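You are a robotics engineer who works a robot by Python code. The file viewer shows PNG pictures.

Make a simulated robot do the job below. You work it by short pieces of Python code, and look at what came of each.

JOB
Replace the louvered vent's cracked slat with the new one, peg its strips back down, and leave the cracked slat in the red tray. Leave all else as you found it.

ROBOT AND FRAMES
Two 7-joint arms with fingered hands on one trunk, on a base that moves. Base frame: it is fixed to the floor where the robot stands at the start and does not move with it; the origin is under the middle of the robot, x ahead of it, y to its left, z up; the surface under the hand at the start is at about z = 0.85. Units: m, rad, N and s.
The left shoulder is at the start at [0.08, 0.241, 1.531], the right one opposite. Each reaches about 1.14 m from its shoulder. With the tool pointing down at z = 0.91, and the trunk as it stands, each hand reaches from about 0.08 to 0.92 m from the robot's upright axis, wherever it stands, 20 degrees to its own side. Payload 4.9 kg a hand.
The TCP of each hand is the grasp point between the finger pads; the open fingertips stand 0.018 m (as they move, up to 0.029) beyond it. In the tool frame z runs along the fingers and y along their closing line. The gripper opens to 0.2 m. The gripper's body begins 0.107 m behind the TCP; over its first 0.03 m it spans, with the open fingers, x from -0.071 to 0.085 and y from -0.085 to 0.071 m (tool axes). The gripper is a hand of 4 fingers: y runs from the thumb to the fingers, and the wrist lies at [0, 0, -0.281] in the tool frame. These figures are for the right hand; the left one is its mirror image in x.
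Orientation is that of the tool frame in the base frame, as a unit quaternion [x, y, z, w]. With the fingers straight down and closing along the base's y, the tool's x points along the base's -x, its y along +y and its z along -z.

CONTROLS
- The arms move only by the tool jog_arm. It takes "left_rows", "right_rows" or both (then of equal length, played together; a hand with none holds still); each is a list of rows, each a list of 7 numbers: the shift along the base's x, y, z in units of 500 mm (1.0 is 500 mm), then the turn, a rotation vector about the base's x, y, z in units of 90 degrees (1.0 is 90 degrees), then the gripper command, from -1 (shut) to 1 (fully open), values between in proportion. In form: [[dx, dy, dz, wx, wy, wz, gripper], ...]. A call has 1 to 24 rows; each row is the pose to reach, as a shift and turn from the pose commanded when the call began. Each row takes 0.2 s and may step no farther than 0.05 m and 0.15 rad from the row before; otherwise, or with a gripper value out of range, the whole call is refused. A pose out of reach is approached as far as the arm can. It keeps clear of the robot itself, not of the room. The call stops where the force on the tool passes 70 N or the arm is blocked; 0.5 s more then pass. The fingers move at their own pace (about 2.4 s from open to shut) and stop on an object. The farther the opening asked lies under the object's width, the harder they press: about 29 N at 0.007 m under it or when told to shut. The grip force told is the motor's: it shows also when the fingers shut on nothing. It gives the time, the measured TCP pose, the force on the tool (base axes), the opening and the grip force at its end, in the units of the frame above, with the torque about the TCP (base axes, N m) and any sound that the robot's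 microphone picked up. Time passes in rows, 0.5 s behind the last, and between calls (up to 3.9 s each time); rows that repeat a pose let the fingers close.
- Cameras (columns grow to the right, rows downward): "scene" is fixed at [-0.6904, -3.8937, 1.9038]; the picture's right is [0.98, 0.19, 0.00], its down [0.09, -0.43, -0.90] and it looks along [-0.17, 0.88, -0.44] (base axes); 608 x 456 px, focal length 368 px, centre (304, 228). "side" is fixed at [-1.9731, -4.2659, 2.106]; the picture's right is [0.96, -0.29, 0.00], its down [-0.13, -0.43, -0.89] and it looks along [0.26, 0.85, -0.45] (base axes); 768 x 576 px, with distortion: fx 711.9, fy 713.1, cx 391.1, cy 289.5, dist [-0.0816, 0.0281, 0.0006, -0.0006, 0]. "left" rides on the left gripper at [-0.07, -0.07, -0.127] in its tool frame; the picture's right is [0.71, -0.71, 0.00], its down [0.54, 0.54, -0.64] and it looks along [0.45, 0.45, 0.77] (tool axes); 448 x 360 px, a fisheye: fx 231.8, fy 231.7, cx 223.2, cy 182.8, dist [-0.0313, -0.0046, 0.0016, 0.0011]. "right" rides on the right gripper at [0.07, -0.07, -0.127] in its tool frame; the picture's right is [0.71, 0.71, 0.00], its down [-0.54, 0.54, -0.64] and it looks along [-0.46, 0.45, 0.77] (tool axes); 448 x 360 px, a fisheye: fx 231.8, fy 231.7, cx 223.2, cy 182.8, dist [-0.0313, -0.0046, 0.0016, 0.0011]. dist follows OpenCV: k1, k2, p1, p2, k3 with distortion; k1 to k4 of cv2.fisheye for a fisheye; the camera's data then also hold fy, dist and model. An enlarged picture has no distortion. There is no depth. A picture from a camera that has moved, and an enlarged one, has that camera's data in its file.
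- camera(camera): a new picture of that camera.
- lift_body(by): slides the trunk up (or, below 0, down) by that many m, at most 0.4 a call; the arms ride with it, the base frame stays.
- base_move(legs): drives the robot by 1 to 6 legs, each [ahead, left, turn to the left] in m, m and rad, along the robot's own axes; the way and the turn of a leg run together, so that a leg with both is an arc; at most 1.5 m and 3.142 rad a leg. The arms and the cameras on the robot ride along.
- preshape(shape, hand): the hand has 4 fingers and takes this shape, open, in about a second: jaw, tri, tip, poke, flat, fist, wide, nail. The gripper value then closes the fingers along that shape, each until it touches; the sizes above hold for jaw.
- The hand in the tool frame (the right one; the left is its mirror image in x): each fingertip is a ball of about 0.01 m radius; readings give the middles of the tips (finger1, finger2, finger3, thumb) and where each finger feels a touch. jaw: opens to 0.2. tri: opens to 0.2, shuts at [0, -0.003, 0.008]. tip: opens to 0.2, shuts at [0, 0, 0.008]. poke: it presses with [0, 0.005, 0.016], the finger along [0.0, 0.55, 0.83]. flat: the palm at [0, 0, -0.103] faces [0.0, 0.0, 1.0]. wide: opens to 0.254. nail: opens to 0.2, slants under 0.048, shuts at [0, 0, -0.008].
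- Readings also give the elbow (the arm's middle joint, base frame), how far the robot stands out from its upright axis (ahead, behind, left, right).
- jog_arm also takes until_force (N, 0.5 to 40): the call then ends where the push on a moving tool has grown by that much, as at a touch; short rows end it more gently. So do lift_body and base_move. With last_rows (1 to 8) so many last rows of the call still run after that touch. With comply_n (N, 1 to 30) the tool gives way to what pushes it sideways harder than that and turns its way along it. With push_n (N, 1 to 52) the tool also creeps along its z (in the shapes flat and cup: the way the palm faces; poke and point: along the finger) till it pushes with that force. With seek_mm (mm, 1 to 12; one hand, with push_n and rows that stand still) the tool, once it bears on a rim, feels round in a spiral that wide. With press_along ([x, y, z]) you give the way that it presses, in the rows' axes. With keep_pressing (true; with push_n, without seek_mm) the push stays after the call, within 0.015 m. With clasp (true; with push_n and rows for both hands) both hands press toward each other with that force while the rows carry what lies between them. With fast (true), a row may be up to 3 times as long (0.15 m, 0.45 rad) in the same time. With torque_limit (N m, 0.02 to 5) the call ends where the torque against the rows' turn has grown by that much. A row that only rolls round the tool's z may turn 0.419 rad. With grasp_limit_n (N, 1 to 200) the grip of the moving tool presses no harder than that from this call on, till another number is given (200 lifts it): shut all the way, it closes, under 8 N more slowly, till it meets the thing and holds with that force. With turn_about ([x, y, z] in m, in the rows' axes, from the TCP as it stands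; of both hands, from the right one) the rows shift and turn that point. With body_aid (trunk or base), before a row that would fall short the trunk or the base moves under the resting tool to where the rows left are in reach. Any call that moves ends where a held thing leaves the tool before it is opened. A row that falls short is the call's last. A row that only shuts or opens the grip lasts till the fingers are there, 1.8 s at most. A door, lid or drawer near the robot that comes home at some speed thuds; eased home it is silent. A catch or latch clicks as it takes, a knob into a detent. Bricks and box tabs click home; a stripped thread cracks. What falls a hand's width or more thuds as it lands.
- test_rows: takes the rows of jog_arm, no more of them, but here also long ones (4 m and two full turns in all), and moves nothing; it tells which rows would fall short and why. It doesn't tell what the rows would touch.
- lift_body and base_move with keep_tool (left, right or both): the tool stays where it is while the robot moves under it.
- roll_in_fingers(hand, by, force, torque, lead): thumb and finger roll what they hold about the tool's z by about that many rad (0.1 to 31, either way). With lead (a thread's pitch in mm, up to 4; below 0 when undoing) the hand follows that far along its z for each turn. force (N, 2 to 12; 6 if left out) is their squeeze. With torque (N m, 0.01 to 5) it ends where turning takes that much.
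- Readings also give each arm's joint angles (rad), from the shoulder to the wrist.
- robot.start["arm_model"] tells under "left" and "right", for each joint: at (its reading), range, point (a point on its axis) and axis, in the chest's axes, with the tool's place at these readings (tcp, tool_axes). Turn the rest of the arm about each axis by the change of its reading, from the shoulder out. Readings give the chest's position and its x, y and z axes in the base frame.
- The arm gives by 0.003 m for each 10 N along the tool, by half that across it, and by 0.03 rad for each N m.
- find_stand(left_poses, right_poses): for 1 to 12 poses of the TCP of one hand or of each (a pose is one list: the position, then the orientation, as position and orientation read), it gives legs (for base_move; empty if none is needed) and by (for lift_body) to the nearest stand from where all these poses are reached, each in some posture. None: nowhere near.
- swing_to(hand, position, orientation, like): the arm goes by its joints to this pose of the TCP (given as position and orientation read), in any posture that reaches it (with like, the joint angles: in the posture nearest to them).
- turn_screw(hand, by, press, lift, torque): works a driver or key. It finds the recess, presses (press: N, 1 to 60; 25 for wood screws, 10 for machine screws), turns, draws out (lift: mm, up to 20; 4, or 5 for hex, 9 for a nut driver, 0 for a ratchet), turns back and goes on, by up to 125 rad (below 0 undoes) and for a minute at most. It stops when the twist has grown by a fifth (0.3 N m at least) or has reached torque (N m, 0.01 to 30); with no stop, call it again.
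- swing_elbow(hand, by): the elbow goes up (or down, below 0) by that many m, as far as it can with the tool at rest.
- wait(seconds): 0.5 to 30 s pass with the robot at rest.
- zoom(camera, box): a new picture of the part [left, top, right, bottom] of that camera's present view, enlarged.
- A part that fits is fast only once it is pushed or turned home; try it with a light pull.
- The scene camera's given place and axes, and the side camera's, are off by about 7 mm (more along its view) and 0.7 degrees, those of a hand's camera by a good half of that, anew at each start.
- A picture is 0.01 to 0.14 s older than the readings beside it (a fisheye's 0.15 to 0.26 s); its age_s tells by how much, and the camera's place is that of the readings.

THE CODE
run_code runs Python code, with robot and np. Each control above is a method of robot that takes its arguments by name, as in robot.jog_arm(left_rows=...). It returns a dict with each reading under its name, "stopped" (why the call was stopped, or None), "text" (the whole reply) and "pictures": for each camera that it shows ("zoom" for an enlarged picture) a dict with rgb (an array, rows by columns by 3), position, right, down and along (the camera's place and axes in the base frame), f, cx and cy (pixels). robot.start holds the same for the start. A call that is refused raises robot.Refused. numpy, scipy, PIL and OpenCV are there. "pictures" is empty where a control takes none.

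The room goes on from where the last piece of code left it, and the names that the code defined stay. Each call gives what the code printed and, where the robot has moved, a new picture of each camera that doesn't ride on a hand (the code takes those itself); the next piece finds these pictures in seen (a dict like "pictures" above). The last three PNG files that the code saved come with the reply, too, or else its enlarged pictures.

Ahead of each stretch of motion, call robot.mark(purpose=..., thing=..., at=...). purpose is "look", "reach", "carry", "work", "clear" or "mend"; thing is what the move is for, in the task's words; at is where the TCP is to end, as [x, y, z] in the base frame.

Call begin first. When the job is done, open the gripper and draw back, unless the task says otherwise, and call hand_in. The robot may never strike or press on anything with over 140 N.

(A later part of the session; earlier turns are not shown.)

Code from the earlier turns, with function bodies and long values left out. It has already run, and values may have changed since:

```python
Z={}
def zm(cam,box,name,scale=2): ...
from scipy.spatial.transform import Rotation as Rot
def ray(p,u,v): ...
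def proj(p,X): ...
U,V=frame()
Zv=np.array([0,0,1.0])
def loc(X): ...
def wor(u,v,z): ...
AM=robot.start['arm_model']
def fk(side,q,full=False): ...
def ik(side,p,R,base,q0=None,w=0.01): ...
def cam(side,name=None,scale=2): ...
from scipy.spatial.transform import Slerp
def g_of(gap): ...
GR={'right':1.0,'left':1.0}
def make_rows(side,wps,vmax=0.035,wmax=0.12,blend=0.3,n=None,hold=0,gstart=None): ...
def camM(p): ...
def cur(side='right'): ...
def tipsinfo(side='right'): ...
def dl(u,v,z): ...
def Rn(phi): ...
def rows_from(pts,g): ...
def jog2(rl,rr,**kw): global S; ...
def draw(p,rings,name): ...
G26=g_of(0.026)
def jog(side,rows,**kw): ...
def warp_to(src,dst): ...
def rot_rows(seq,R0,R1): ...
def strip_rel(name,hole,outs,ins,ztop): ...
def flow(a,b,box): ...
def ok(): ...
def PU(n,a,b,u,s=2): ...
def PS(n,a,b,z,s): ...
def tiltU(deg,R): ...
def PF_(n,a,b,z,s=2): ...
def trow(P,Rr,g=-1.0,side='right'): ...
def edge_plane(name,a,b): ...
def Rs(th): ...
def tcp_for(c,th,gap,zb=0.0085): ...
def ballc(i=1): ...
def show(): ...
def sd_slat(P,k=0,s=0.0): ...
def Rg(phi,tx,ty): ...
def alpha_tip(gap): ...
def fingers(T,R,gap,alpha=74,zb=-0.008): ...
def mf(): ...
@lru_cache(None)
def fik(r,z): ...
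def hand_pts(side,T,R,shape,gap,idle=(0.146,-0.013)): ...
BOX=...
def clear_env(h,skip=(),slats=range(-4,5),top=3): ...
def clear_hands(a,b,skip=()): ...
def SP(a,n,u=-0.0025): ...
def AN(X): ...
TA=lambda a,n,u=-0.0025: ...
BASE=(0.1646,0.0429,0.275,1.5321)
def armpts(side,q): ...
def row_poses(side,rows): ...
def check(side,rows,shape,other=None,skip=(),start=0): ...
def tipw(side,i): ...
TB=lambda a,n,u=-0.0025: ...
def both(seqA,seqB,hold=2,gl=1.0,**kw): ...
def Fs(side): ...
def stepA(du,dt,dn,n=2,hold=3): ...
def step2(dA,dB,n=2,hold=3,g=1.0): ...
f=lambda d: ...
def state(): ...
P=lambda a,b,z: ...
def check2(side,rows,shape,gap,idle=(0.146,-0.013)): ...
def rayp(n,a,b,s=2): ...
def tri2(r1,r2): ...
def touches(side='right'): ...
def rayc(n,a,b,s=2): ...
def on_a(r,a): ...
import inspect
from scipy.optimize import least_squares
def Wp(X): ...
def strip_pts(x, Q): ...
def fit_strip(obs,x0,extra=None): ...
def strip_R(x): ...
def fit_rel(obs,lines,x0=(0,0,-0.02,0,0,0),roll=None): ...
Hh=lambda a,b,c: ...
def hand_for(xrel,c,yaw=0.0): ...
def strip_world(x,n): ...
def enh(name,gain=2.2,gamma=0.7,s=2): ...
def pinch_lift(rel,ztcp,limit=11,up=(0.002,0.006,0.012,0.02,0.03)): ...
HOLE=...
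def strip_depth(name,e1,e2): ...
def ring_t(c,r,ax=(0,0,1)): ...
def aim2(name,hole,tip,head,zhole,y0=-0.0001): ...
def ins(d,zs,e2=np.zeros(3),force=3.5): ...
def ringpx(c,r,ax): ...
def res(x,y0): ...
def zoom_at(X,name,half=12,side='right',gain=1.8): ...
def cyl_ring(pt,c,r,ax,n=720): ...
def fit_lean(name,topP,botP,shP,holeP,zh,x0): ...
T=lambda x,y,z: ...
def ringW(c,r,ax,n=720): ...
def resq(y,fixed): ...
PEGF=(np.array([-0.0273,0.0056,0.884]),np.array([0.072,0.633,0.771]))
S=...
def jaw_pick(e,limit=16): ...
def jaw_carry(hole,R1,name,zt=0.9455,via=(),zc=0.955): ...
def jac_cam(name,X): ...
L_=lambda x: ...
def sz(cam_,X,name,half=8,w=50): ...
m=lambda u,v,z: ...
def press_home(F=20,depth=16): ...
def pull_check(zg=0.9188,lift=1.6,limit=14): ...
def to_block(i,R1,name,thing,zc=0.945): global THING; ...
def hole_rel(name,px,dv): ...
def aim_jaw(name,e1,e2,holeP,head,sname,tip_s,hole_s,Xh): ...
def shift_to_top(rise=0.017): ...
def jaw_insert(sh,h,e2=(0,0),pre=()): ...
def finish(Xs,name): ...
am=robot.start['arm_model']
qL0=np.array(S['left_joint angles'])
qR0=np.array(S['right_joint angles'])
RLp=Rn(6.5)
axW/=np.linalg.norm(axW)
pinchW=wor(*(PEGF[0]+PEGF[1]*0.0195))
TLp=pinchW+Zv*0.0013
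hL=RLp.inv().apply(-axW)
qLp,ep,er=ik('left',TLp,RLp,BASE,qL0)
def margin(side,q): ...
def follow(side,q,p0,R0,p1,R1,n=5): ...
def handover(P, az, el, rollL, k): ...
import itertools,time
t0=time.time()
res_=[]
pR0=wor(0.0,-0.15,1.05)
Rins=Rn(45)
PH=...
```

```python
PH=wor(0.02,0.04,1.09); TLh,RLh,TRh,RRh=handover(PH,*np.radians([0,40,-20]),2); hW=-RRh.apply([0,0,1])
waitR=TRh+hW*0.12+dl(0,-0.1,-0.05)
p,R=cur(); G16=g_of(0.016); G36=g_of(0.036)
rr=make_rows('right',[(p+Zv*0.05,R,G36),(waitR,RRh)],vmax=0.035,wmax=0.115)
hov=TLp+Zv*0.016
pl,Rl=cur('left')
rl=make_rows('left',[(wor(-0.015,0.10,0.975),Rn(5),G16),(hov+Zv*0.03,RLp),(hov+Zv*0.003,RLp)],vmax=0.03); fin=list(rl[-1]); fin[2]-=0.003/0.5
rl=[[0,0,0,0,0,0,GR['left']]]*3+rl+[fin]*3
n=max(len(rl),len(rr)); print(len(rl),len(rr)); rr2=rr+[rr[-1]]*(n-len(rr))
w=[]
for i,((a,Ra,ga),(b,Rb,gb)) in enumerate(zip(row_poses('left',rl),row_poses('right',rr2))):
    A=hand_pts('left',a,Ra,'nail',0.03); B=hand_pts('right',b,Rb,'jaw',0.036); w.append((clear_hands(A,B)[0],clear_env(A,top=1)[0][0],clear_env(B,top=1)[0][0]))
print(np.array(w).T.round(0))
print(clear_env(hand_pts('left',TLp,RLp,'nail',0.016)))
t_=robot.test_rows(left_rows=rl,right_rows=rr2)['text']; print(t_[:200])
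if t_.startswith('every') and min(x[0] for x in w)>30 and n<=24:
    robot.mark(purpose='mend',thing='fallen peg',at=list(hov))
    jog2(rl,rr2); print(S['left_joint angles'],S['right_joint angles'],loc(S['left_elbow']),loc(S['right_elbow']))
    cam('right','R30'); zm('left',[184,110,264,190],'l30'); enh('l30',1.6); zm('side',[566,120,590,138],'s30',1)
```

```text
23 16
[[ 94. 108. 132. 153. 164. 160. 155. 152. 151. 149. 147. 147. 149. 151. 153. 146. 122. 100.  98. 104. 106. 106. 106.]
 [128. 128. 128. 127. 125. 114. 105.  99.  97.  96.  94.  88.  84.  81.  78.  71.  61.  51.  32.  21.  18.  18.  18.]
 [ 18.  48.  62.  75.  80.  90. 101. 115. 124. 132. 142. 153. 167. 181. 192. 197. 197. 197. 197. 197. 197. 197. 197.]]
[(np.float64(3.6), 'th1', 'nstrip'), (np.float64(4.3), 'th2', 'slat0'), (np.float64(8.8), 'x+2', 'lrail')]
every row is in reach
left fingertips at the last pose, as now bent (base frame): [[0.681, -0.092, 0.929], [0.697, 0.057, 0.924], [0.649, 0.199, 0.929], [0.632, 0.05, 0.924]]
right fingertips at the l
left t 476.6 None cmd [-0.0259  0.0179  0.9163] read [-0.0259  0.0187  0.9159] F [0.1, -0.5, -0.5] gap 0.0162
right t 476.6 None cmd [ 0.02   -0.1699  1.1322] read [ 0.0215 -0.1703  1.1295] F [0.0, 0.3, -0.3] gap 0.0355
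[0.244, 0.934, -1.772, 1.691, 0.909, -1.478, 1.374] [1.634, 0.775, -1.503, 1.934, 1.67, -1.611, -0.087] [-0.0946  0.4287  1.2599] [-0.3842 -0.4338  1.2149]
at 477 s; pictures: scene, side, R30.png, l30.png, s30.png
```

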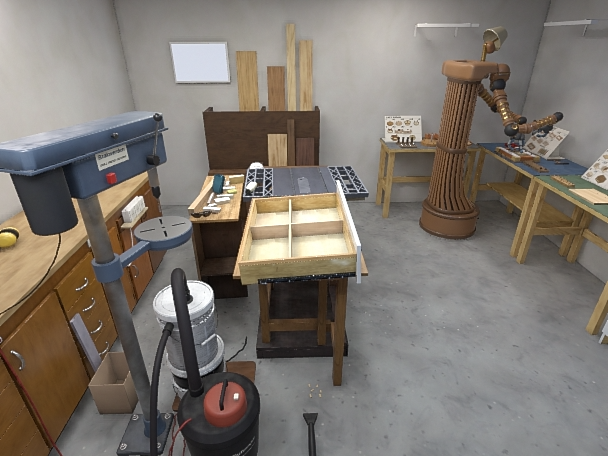

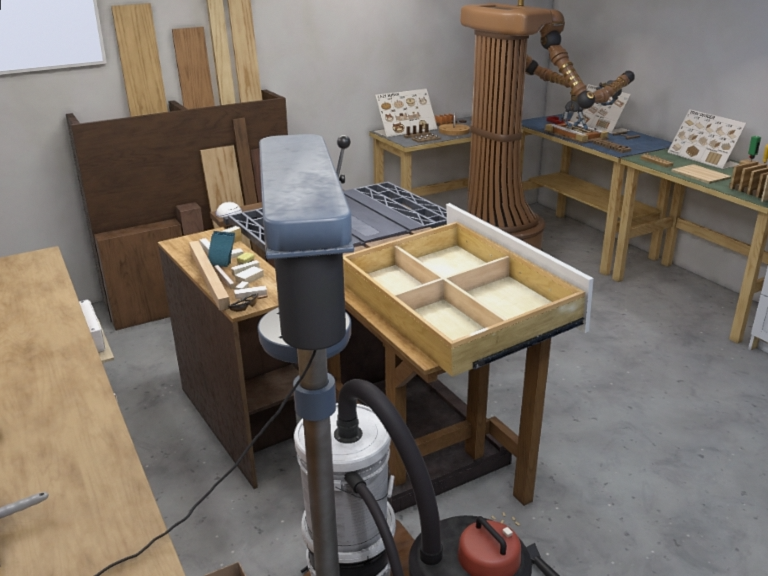

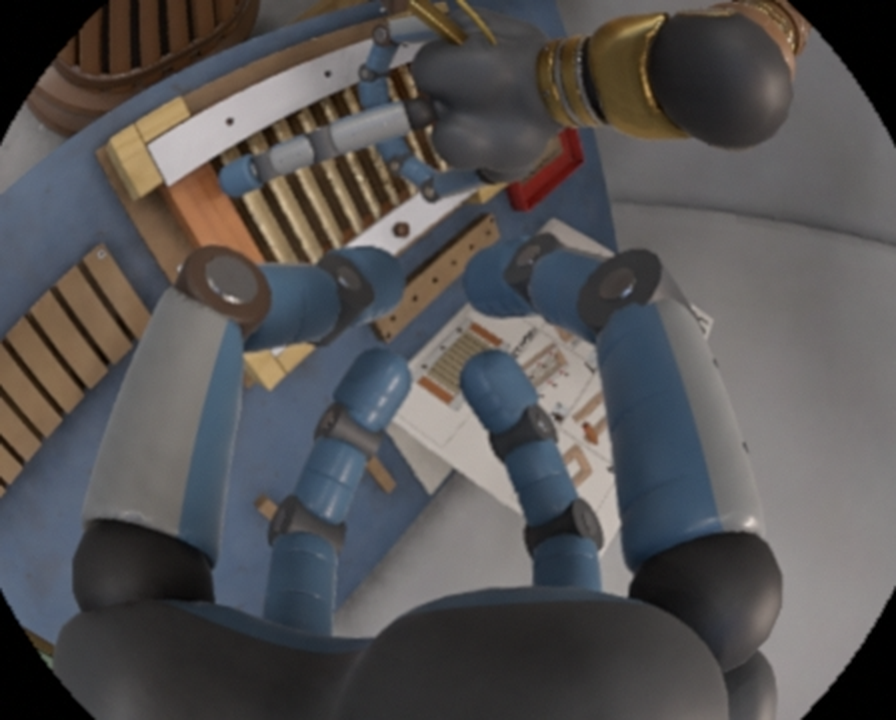

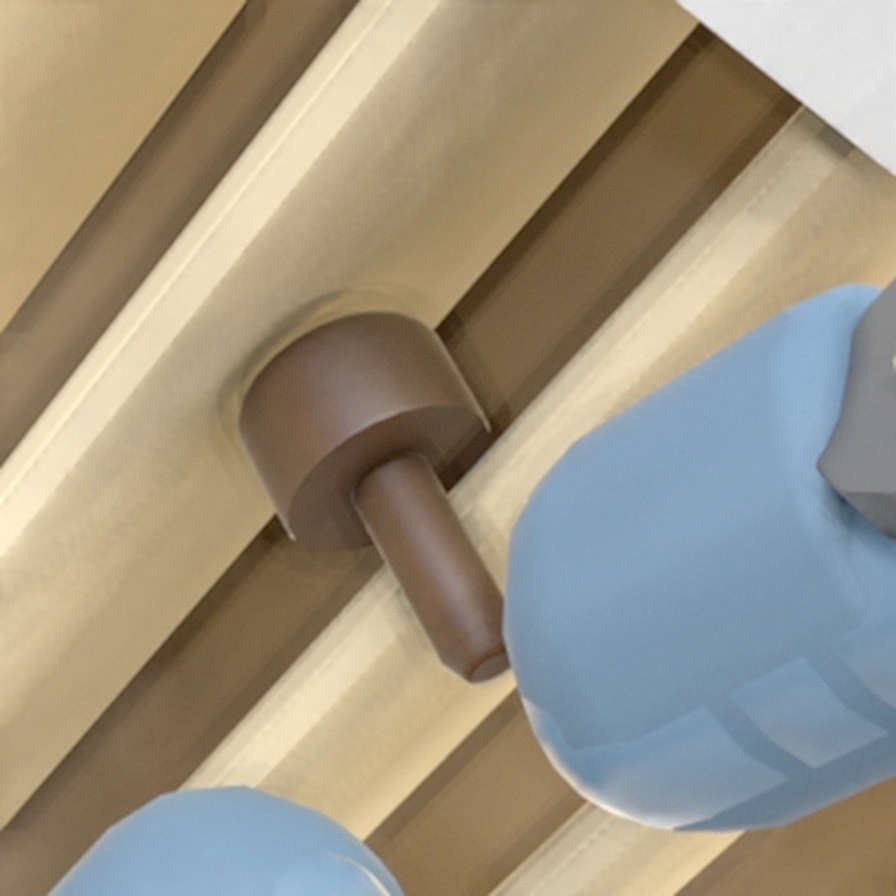

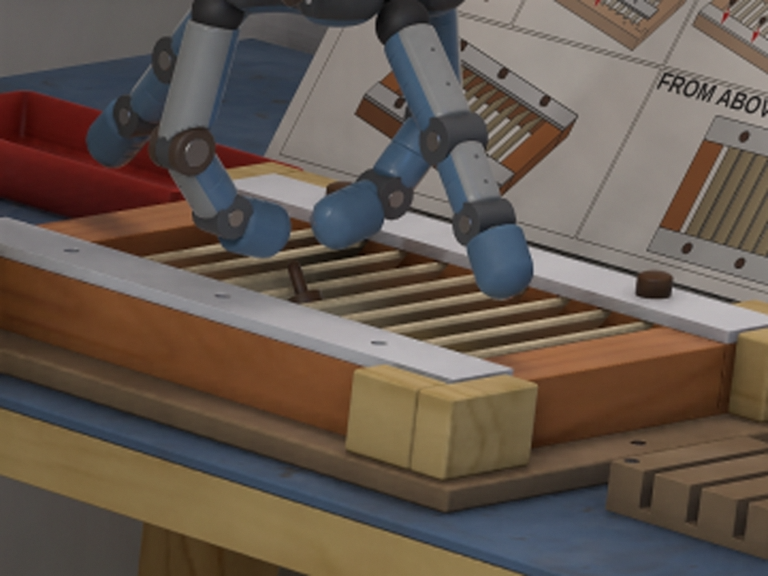

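```python
rl_=lambda n,a,b:ray(Z[n],(a+0.5)/2-0.5,(b+0.5)/2-0.5)
tipX,e1=tri2(rl_('l30',490,668),rayc('q1',597,378)); baseX,e2=tri2(rl_('l30',396,492),rayc('q1',425,428))
print(tipX.round(4),e1,baseX.round(4),e2,np.linalg.norm(tipX-baseX),((tipX-baseX)/np.linalg.norm(tipX-baseX)).round(3))
print('left only',PS('l30',490,668,0.9035,2).round(4),PS('l30',396,492,0.891,2).round(4))
def tcpL(p):
    M=camM(p); CR=np.array([[0.7071,-0.7071,0],[0.5417,0.5417,-0.6428],[0.4545,0.4545,0.766]]).T; Rt=M@CR.T; return np.array(p['position'])-Rt@np.array([-0.07,-0.07,-0.127]),Rot.from_matrix(Rt)
tl,Rtl=tcpL(Z['l30']); print('left tcp by cam',loc(tl),S['left_fingertips'])
rings=[]
for y in (0.018,-0.018):
    c=tl+Rtl.apply([0,y,-0.008]); v_=c-np.array(Z['l30']['position']); v_/=np.linalg.norm(v_); rings.append(ring_t(c,0.01,v_))
draw(Z['l30'],rings,'l30.png')
sz('side',pinchW,'s31');
```

```text
[-0.0263  0.0228  0.9062] 0.0009 [-0.0276  0.0135  0.8948] 0.0008 0.014731349781261064 [0.09  0.632 0.77 ]
left only [-0.0243  0.0242  0.9035] [-0.0252  0.015   0.891 ]
left tcp by cam [-0.0248  0.0193  0.9147] [[-0.1454, -0.0003, -0.0129], [-0.0005, 0.0177, -0.0083], [0.1445, -0.0001, -0.0117], [-0.0004, -0.0186, -0.0081]]
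at 477 s; pictures: l30.png, s31.png
```

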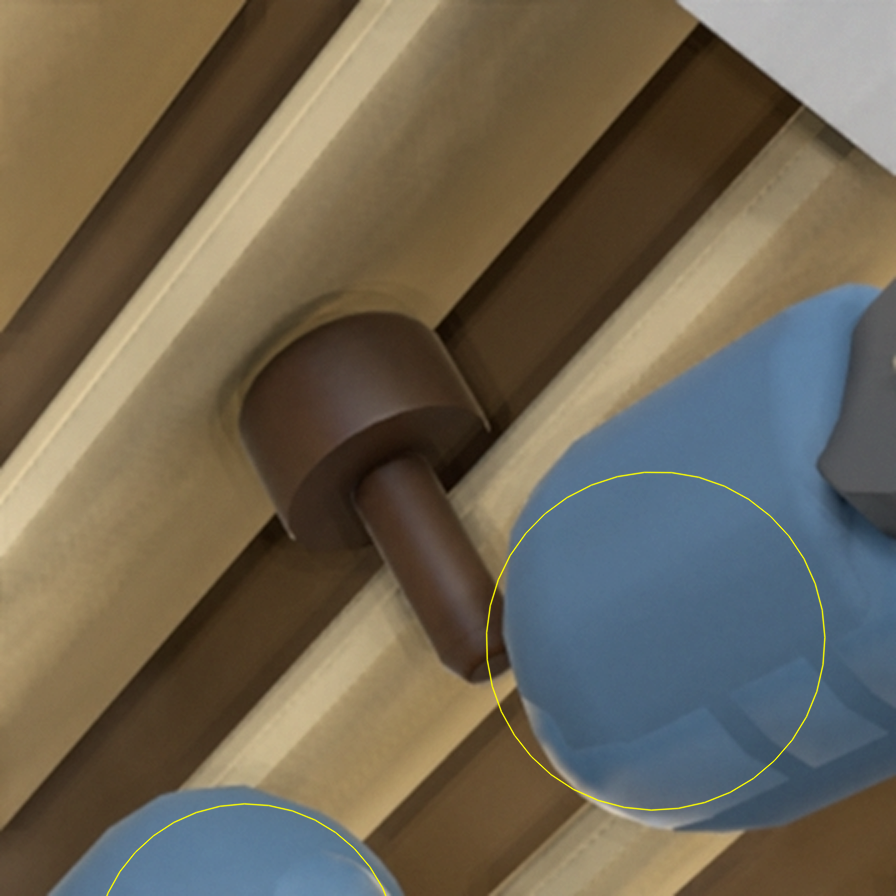

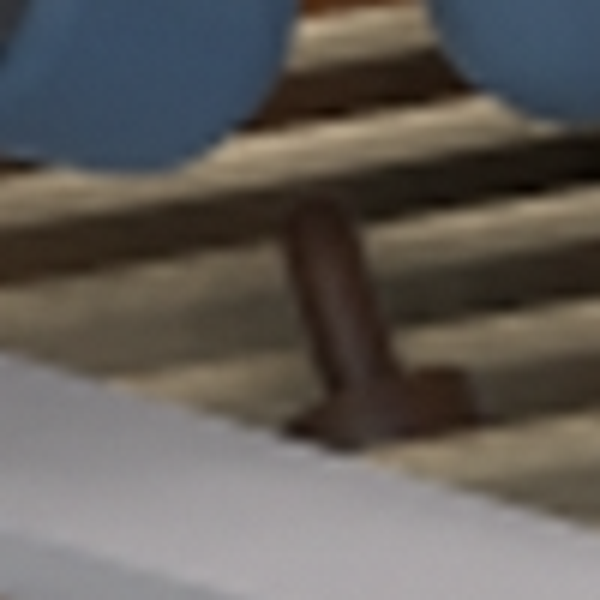

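```python
e=m(-1.4,0,0)
robot.mark(purpose='mend',thing='fallen peg',at=list(cur('left')[0]+e+m(0,0,-12.3)))
jog('left',rows_from([e+m(0,0,-4),e+m(0,0,-9),e+m(0,0,-11.8),e+m(0,0,-12.3)],G16),until_force=3); tipsinfo('left')
zm('left',[184,125,264,205],'l31'); enh('l31',1.6)
if ok():
    jog('left',rows_from([np.zeros(3)]*2,-1.0),grasp_limit_n=10); tipsinfo('left')
    zm('left',[184,125,264,205],'l32'); enh('l32',1.6); sz('side',pinchW,'s32')
```

```text
t 477.6 | stop None | cmd [-0.0273  0.0179  0.904 ] read [-0.0276  0.0196  0.9031] avg [-0.0276  0.0196  0.9031] zax [-0.    -0.003] yaw -96.84 F [-0.  -1.3  0.9] gap 0.0162 gf 0.2
  tips [[-0.1454, -0.0003, -0.0129], [-0.0005, 0.0177, -0.0083], [0.1445, -0.0001, -0.0117], [-0.0004, -0.0186, -0.0081]] {}
t 478.9 | stop None | cmd [-0.0275  0.0189  0.9035] read [-0.0277  0.0195  0.9033] avg [-0.0277  0.0195  0.9033] zax [-0.    -0.003] yaw -96.84 F [ 0.5 -0.4 -0.3] gap 0.0003 gf 10.4
  tips [[-0.1369, -0.0001, -0.0062], [-0.0005, 0.0088, -0.0073], [0.136, -0.0001, -0.005], [0.0001, -0.0093, -0.0079]] {'left_mean force': [-0.04, -0.22, 0.03], 'left_touch': [None, [0.0007, 0.0032, 0.0007], None, [0.0004, -0.002, 0.0008]], 'right_mean force': [-0.1, 0.02, 0.2]}
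at 479 s; pictures: scene, side, l31.png, l32.png, s32.png
```

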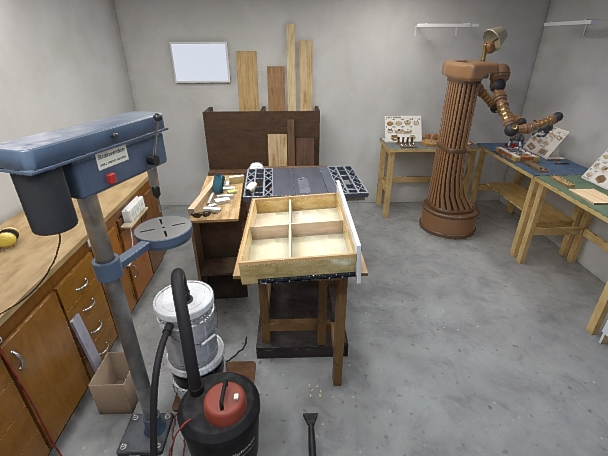

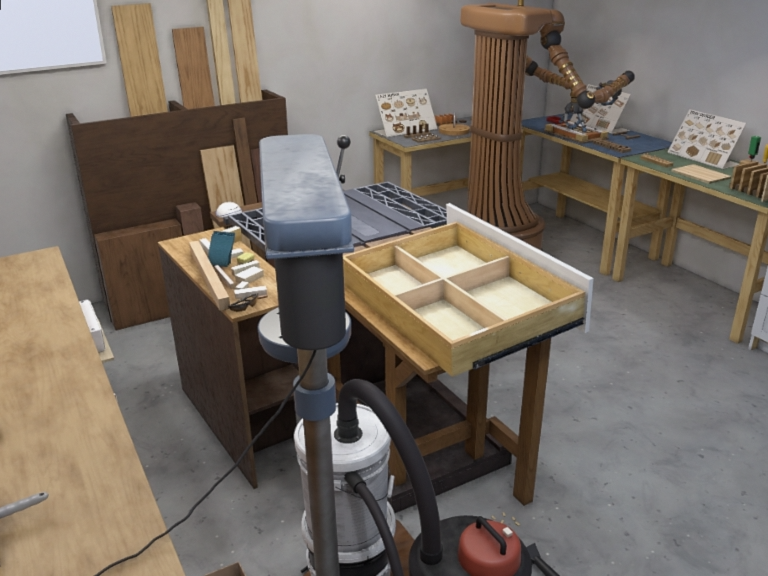

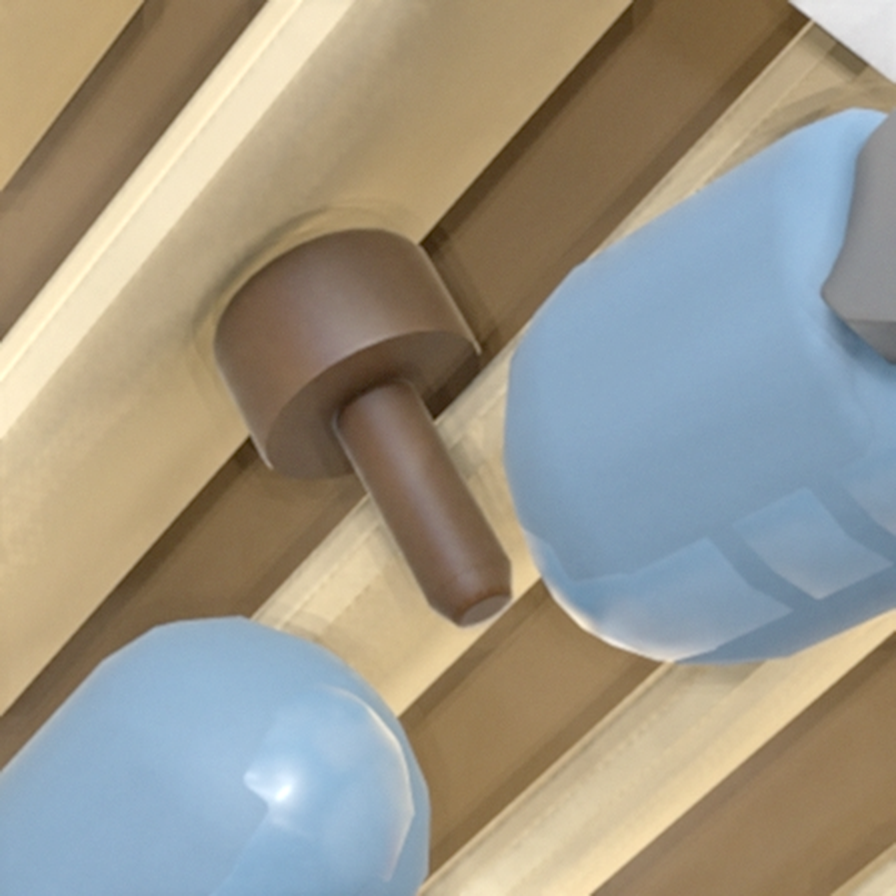

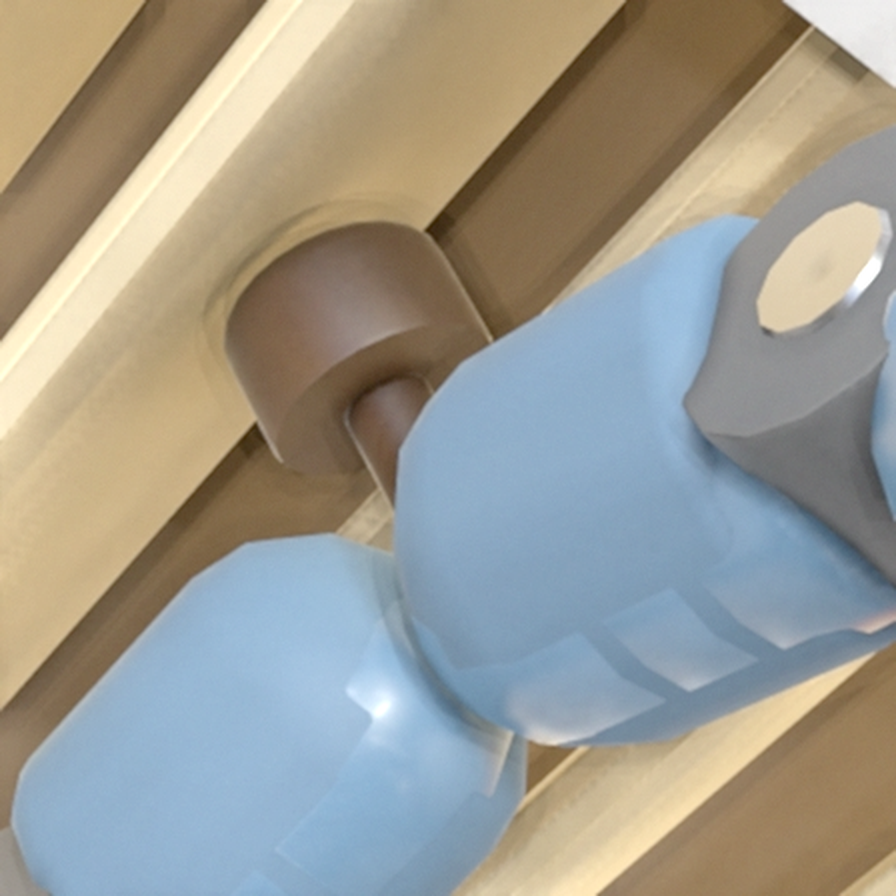

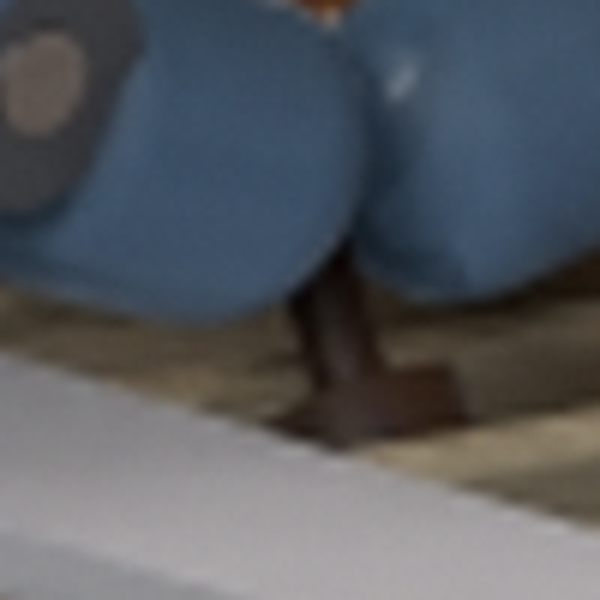

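```python
robot.mark(purpose='mend',thing='fallen peg',at=list(cur('left')[0]+m(0,-4,22)))
jog('left',rows_from([m(0,-0.7,1.5),m(-0.2,-2.2,5),m(-0.4,-3.5,10),m(-0.4,-4,16),m(-0.4,-4,22),m(-0.4,-4,22),m(-0.4,-4,22)],-1.0),grasp_limit_n=14); tipsinfo('left')
zm('left',[184,125,264,205],'l33'); enh('l33',1.6); sz('side',pinchW+Zv*0.015,'s33');
```

```text
t 480.5 | stop None | cmd [-0.028   0.0152  0.9254] read [-0.0271  0.0151  0.9261] avg [-0.0271  0.0151  0.9261] zax [-0.    -0.003] yaw -96.84 F [ 0.2 -0.   0.2] gap 0.0003 gf 14.5
  tips [[-0.1154, 0.0006, 0.0066], [-0.0005, 0.0088, -0.0073], [0.1167, 0.0, 0.0066], [-0.0001, -0.0082, -0.0081]] {'left_mean force': [0.22, 0.12, 0.09], 'left_touch': [None, [0.0014, 0.003, 0.0019], None, [0.0013, -0.0026, 0.001]], 'right_mean force': [0.22, 0.11, -0.03]}
at 481 s; pictures: scene, side, l33.png, s33.png
```

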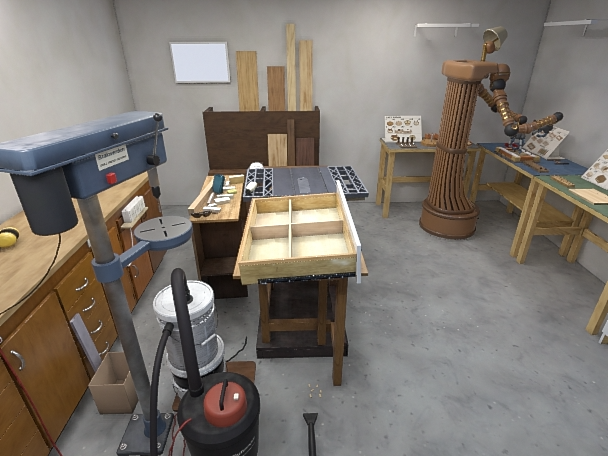

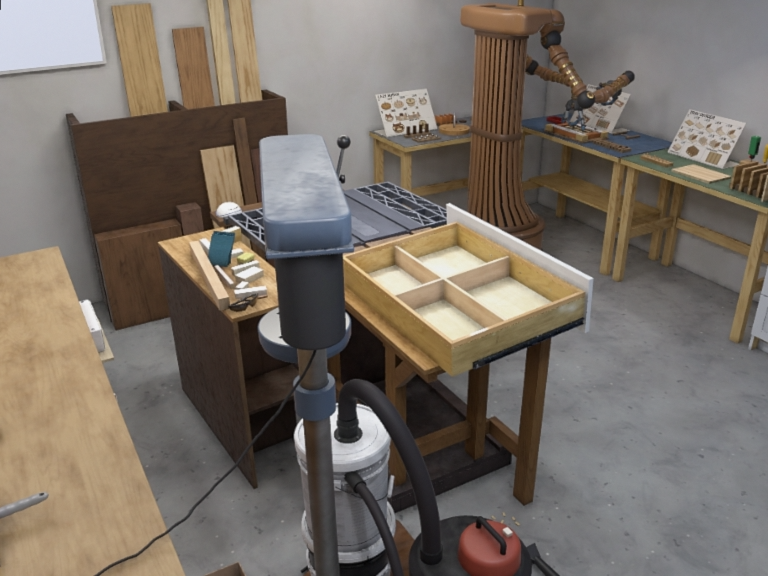

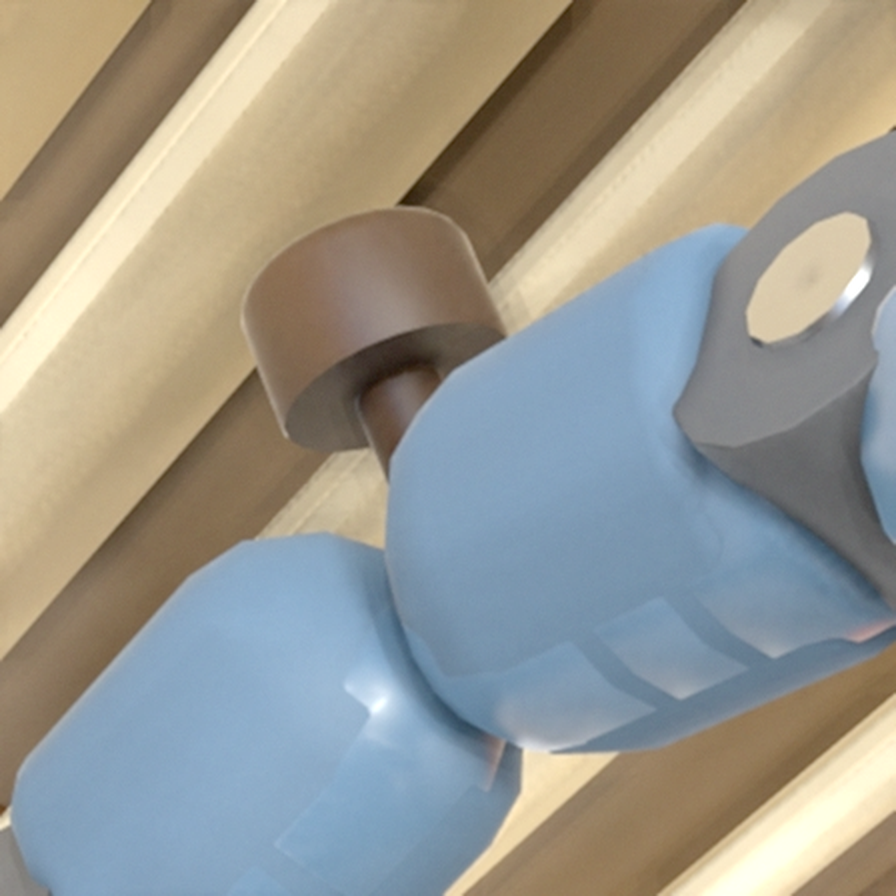

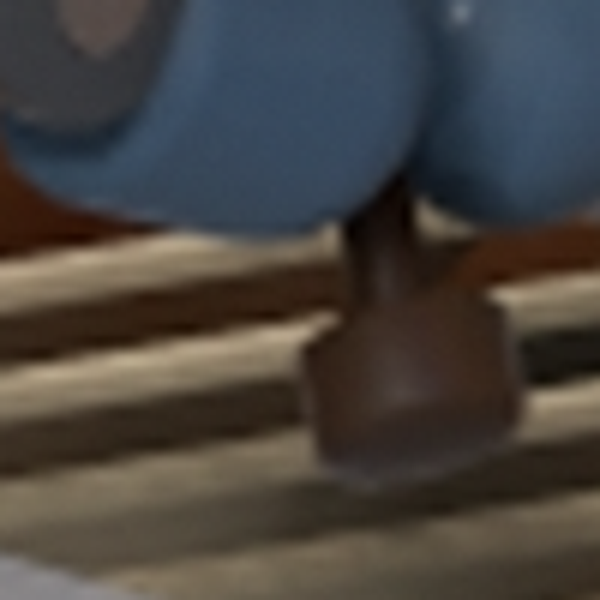

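```python
def toolL(p):
    q=dict(p); t_,R_=tcpL(p); Ri=R_.inv(); q['position']=Ri.apply(np.array(p['position'])-t_)
    for k in ('right','down','along'): q[k]=Ri.apply(p[k])
    return q
def fit_peg(views,x0,prior=None):
    """x: head top centre (3), axis as two slopes about x0's axis. views: (pic, top pts, under pts, shank pts)"""
    a0=np.array(x0[1],float); a0/=np.linalg.norm(a0); b1=np.cross(a0,[0.3,0.9,0.1]); b1/=np.linalg.norm(b1); b2=np.cross(a0,b1)
    def unpack(y):
        ax=a0+0.05*(y[3]*b1+y[4]*b2); return y[:3]*1e-3,ax/np.linalg.norm(ax)
    t=np.linspace(0,2*np.pi,900)
    def ring(c,r,ax):
        e1=np.cross(ax,b1); e1/=np.linalg.norm(e1); e2=np.cross(ax,e1); return c+r*(np.cos(t)[:,None]*e1+np.sin(t)[:,None]*e2)
    def res(y):
        c,ax=unpack(y); r=[]
        for pt,tp,un,sh in views:
            for P_,cc_,rr in ((tp,c+ax*0.001,0.0079),(un,c+ax*0.009,0.0079)):
                if len(P_):
                    A=proj(pt,ring(cc_,rr,ax))*2+0.5; r+=[np.linalg.norm(A-q,axis=1).min() for q in P_]
            for q in sh:
                o,dd=ray(pt,(q[0]+0.5)/2-0.5,(q[1]+0.5)/2-0.5); nn=np.cross(dd,ax); nn/=np.linalg.norm(nn); r.append((abs((c-o)@nn)-0.003)*14000)
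        if prior: r+=list(prior(c,ax))
        return np.array(r)
    o=least_squares(res,np.r_[np.array(x0[0])*1e3,0,0],jac=lambda y:np.array([(res(y+e*0.05)-res(y-e*0.05))/0.1 for e in np.eye(5)]).T)
    c,ax=unpack(o.x); print('top',(c*1e3).round(1),'axis',ax.round(3),'res',o.fun.round(1)); return c,ax,ring
ptL=toolL(Z['l33'])
def prL(c,ax):
    mm=c+ax*(0.0013-c[2])/ax[2]; return [(mm[0]-0.001)*4000,(mm[1]-0.0003)*4000]
cL,aL,ringf=fit_peg([(ptL,[(242,312),(262,270),(320,228),(390,207),(440,215),(466,240)],[(284,428),(310,385),(370,345),(440,324),(500,335),(330,450)],[(361,410),(388,478),(437,374)])],([-0.012,0,0.017],-hL),prL)
print('pinch',((cL+aL*(0.0013-cL[2])/aL[2])*1e3).round(1),'n',(0.0013-cL[2])/aL[2],np.degrees(np.arccos(-aL[2])))
draw(ptL,[ringf(cL+aL*0.001,0.0079,aL)[::15],ringf(cL+aL*0.009,0.0079,aL)[::15],ringf(cL+aL*0.023,0.003,aL)[::15]],'l33.png')
```

```text
top [-11.9  -3.2  18. ] axis [ 0.607  0.096 -0.789] res [ 1.1  4.5  8.1  7.6  1.   3.5  0.1  5.4  3.4  4.   4.7  6.  -3.3 -2.5 -3.4 -0.  -6. ]
pinch [ 1.  -1.2  1.3] n 0.02121194237838634 37.943465973676794
at 481 s; pictures: l33.png
```

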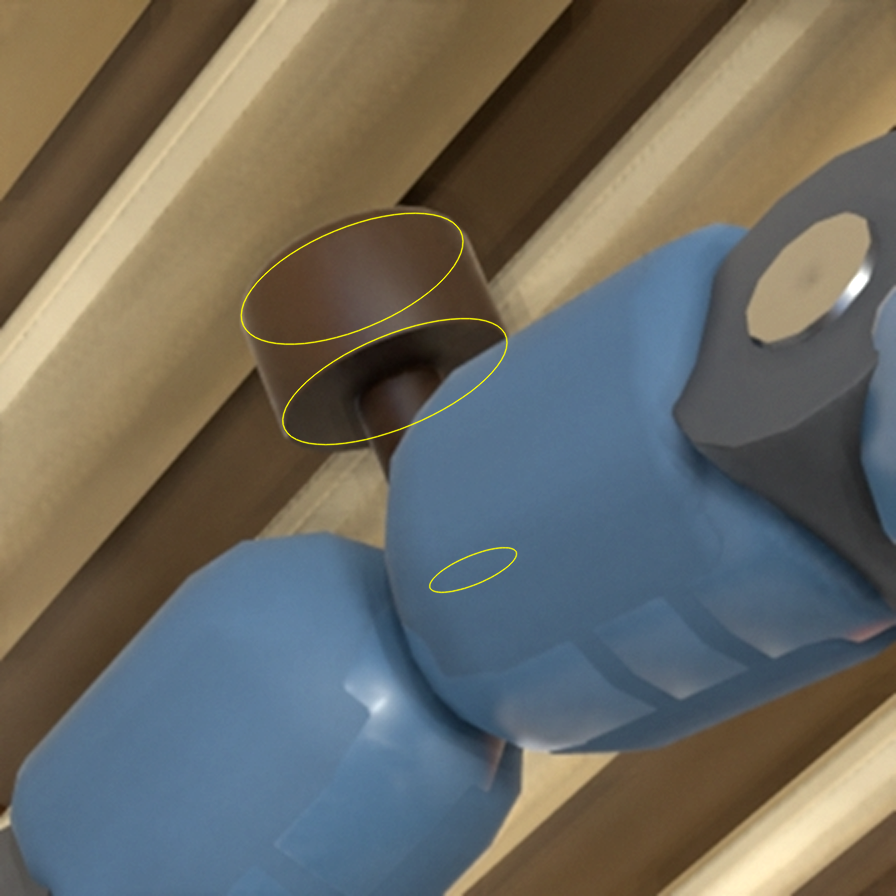

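```python
hL=-aL; TLh,RLh,TRh,RRh=handover(PH,*np.radians([0,40,-20]),2); hW=-RRh.apply([0,0,1])
headW=TLh+RLh.apply(cL+[0,0.0012,0]); TRg=headW-RRh.apply([0,0,0.0042]); preR=TRg+hW*0.030
pl,Rl=cur('left'); Rm=Slerp([0,1],Rot.concatenate([Rl,RLh]))(0.45)
rl=make_rows('left',[(pl+Zv*0.03,Rl),(0.5*(pl+TLh)+Zv*0.045,Rm),(TLh,RLh)],vmax=0.03,wmax=0.105,hold=3)
n=len(rl); pr,Rr=cur()
rr=make_rows('right',[(preR+hW*0.05,RRh,G26),(preR,RRh)],n=n-9,hold=3); rr=[[0,0,0,0,0,0,G26]]*6+rr
w=[]
for i,((a,Ra,ga),(b,Rb,gb)) in enumerate(zip(row_poses('left',rl),row_poses('right',rr))):
    A=hand_pts('left',a,Ra,'nail',0.001,(0.116,0.006)); A2=hand_pts('left',a,Ra,'nail',0.001); B=hand_pts('right',b,Rb,'jaw',0.026); w.append((min(clear_hands(A,B)[0],clear_hands(A2,B)[0]),clear_env(A,top=1)[0][0]))
print(n,len(rr),np.array(w).T.round(0))
t_=robot.test_rows(left_rows=rl,right_rows=rr)['text']; print(t_[:60])
if t_.startswith('every') and min(x[0] for x in w)>15 and min(x[1] for x in w)>8 and n<=24:
    robot.mark(purpose='mend',thing='fallen peg',at=list(TLh))
    jog2(rl,rr); tipsinfo('left')
    zm('left',[184,115,264,195],'l34'); enh('l34',1.5); zm('right',[184,100,264,180],'p34'); enh('p34',1.5); zm('side',[548,72,612,120],'s34',1)
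```

```text
21 21 [[94. 91. 89. 76. 64. 54. 40. 25. 20. 19. 16. 13. 13. 15. 18. 27. 36. 34. 34. 34. 34.]
 [28. 46. 48. 51. 54. 57. 62. 67. 70. 66. 64. 64. 64. 65. 69. 72. 77. 80. 80. 80. 80.]]
every row is in reach
left fingertips at the last pose, as n
at 481 s; pictures: scene, side
```

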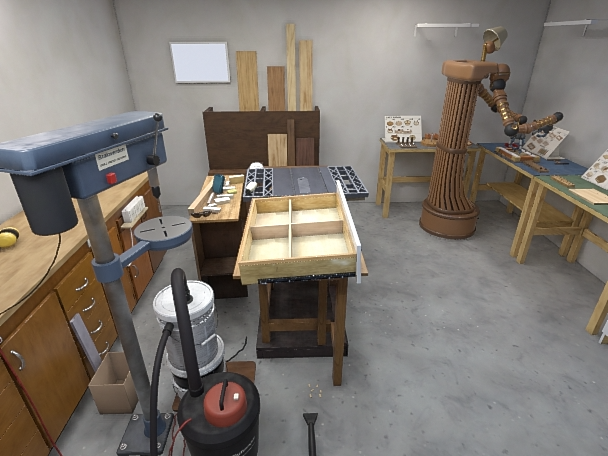

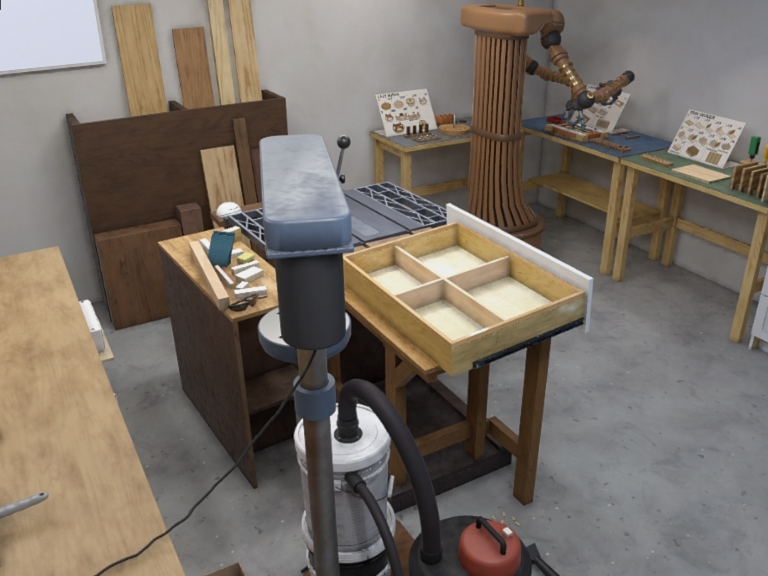

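```python
rl=make_rows('left',[(pl+Zv*0.03,Rl),(0.5*(pl+TLh)+Zv*0.04+V*0.012,Rm),(TLh,RLh)],n=17,hold=7)
rr=[[0,0,0,0,0,0,G26]]*13+make_rows('right',[(preR+hW*0.05,RRh,G26),(preR,RRh)],n=8,hold=3)
w=[]
for i,((a,Ra,ga),(b,Rb,gb)) in enumerate(zip(row_poses('left',rl),row_poses('right',rr))):
    A=hand_pts('left',a,Ra,'nail',0.001,(0.116,0.006)); A2=hand_pts('left',a,Ra,'nail',0.001); B=hand_pts('right',b,Rb,'jaw',0.026); w.append((min(clear_hands(A,B)[0],clear_hands(A2,B)[0]),clear_env(A,top=1)[0][0]))
print(len(rl),len(rr),np.array(w).T.round(0))
t_=robot.test_rows(left_rows=rl,right_rows=rr)['text']; print(t_[:60])
if t_.startswith('every') and min(x[0] for x in w)>20 and min(x[1] for x in w)>8:
    robot.mark(purpose='mend',thing='fallen peg',at=list(TLh))
    jog2(rl,rr); tipsinfo('left')
    zm('left',[184,115,264,195],'l34'); enh('l34',1.5); zm('right',[184,100,264,180],'p34'); enh('p34',1.5); zm('side',[548,72,612,120],'s34',1)
```

```text
24 24 [[ 94.  92.  90.  77.  66.  58.  55.  65.  78.  92. 104. 117. 130. 132. 121. 110.  92.  68.  48.  42.  34.  34.  34.  34.]
 [ 29.  46.  48.  49.  52.  55.  59.  64.  64.  62.  60.  62.  63.  66.  71.  76.  80.  80.  80.  80.  80.  80.  80.  80.]]
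every row is in reach
left fingertips at the last pose, as n
left t 485.5 None cmd [0.0202 0.0413 1.0899] read [0.0198 0.0415 1.0901] F [-0.9, -0.4, -0.5] gap 0.0003
right t 485.5 None cmd [ 0.0196 -0.0024  1.1247] read [ 0.0205 -0.0022  1.1228] F [0.1, 0.1, -0.2] gap 0.0255
  tips [[-0.1154, 0.0006, 0.0066], [-0.0005, 0.0088, -0.0073], [0.1167, 0.0, 0.0066], [0.0003, -0.0094, -0.0069]] {'left_mean force': [0.29, -0.28, 0.11], 'left_touch': [None, [0.0005, 0.0018, 0.0003], None, [0.002, -0.0037, 0.0025]], 'right_mean force': [-0.03, 0.08, -0.18]}
at 486 s; pictures: scene, side, l34.png, p34.png, s34.png
```

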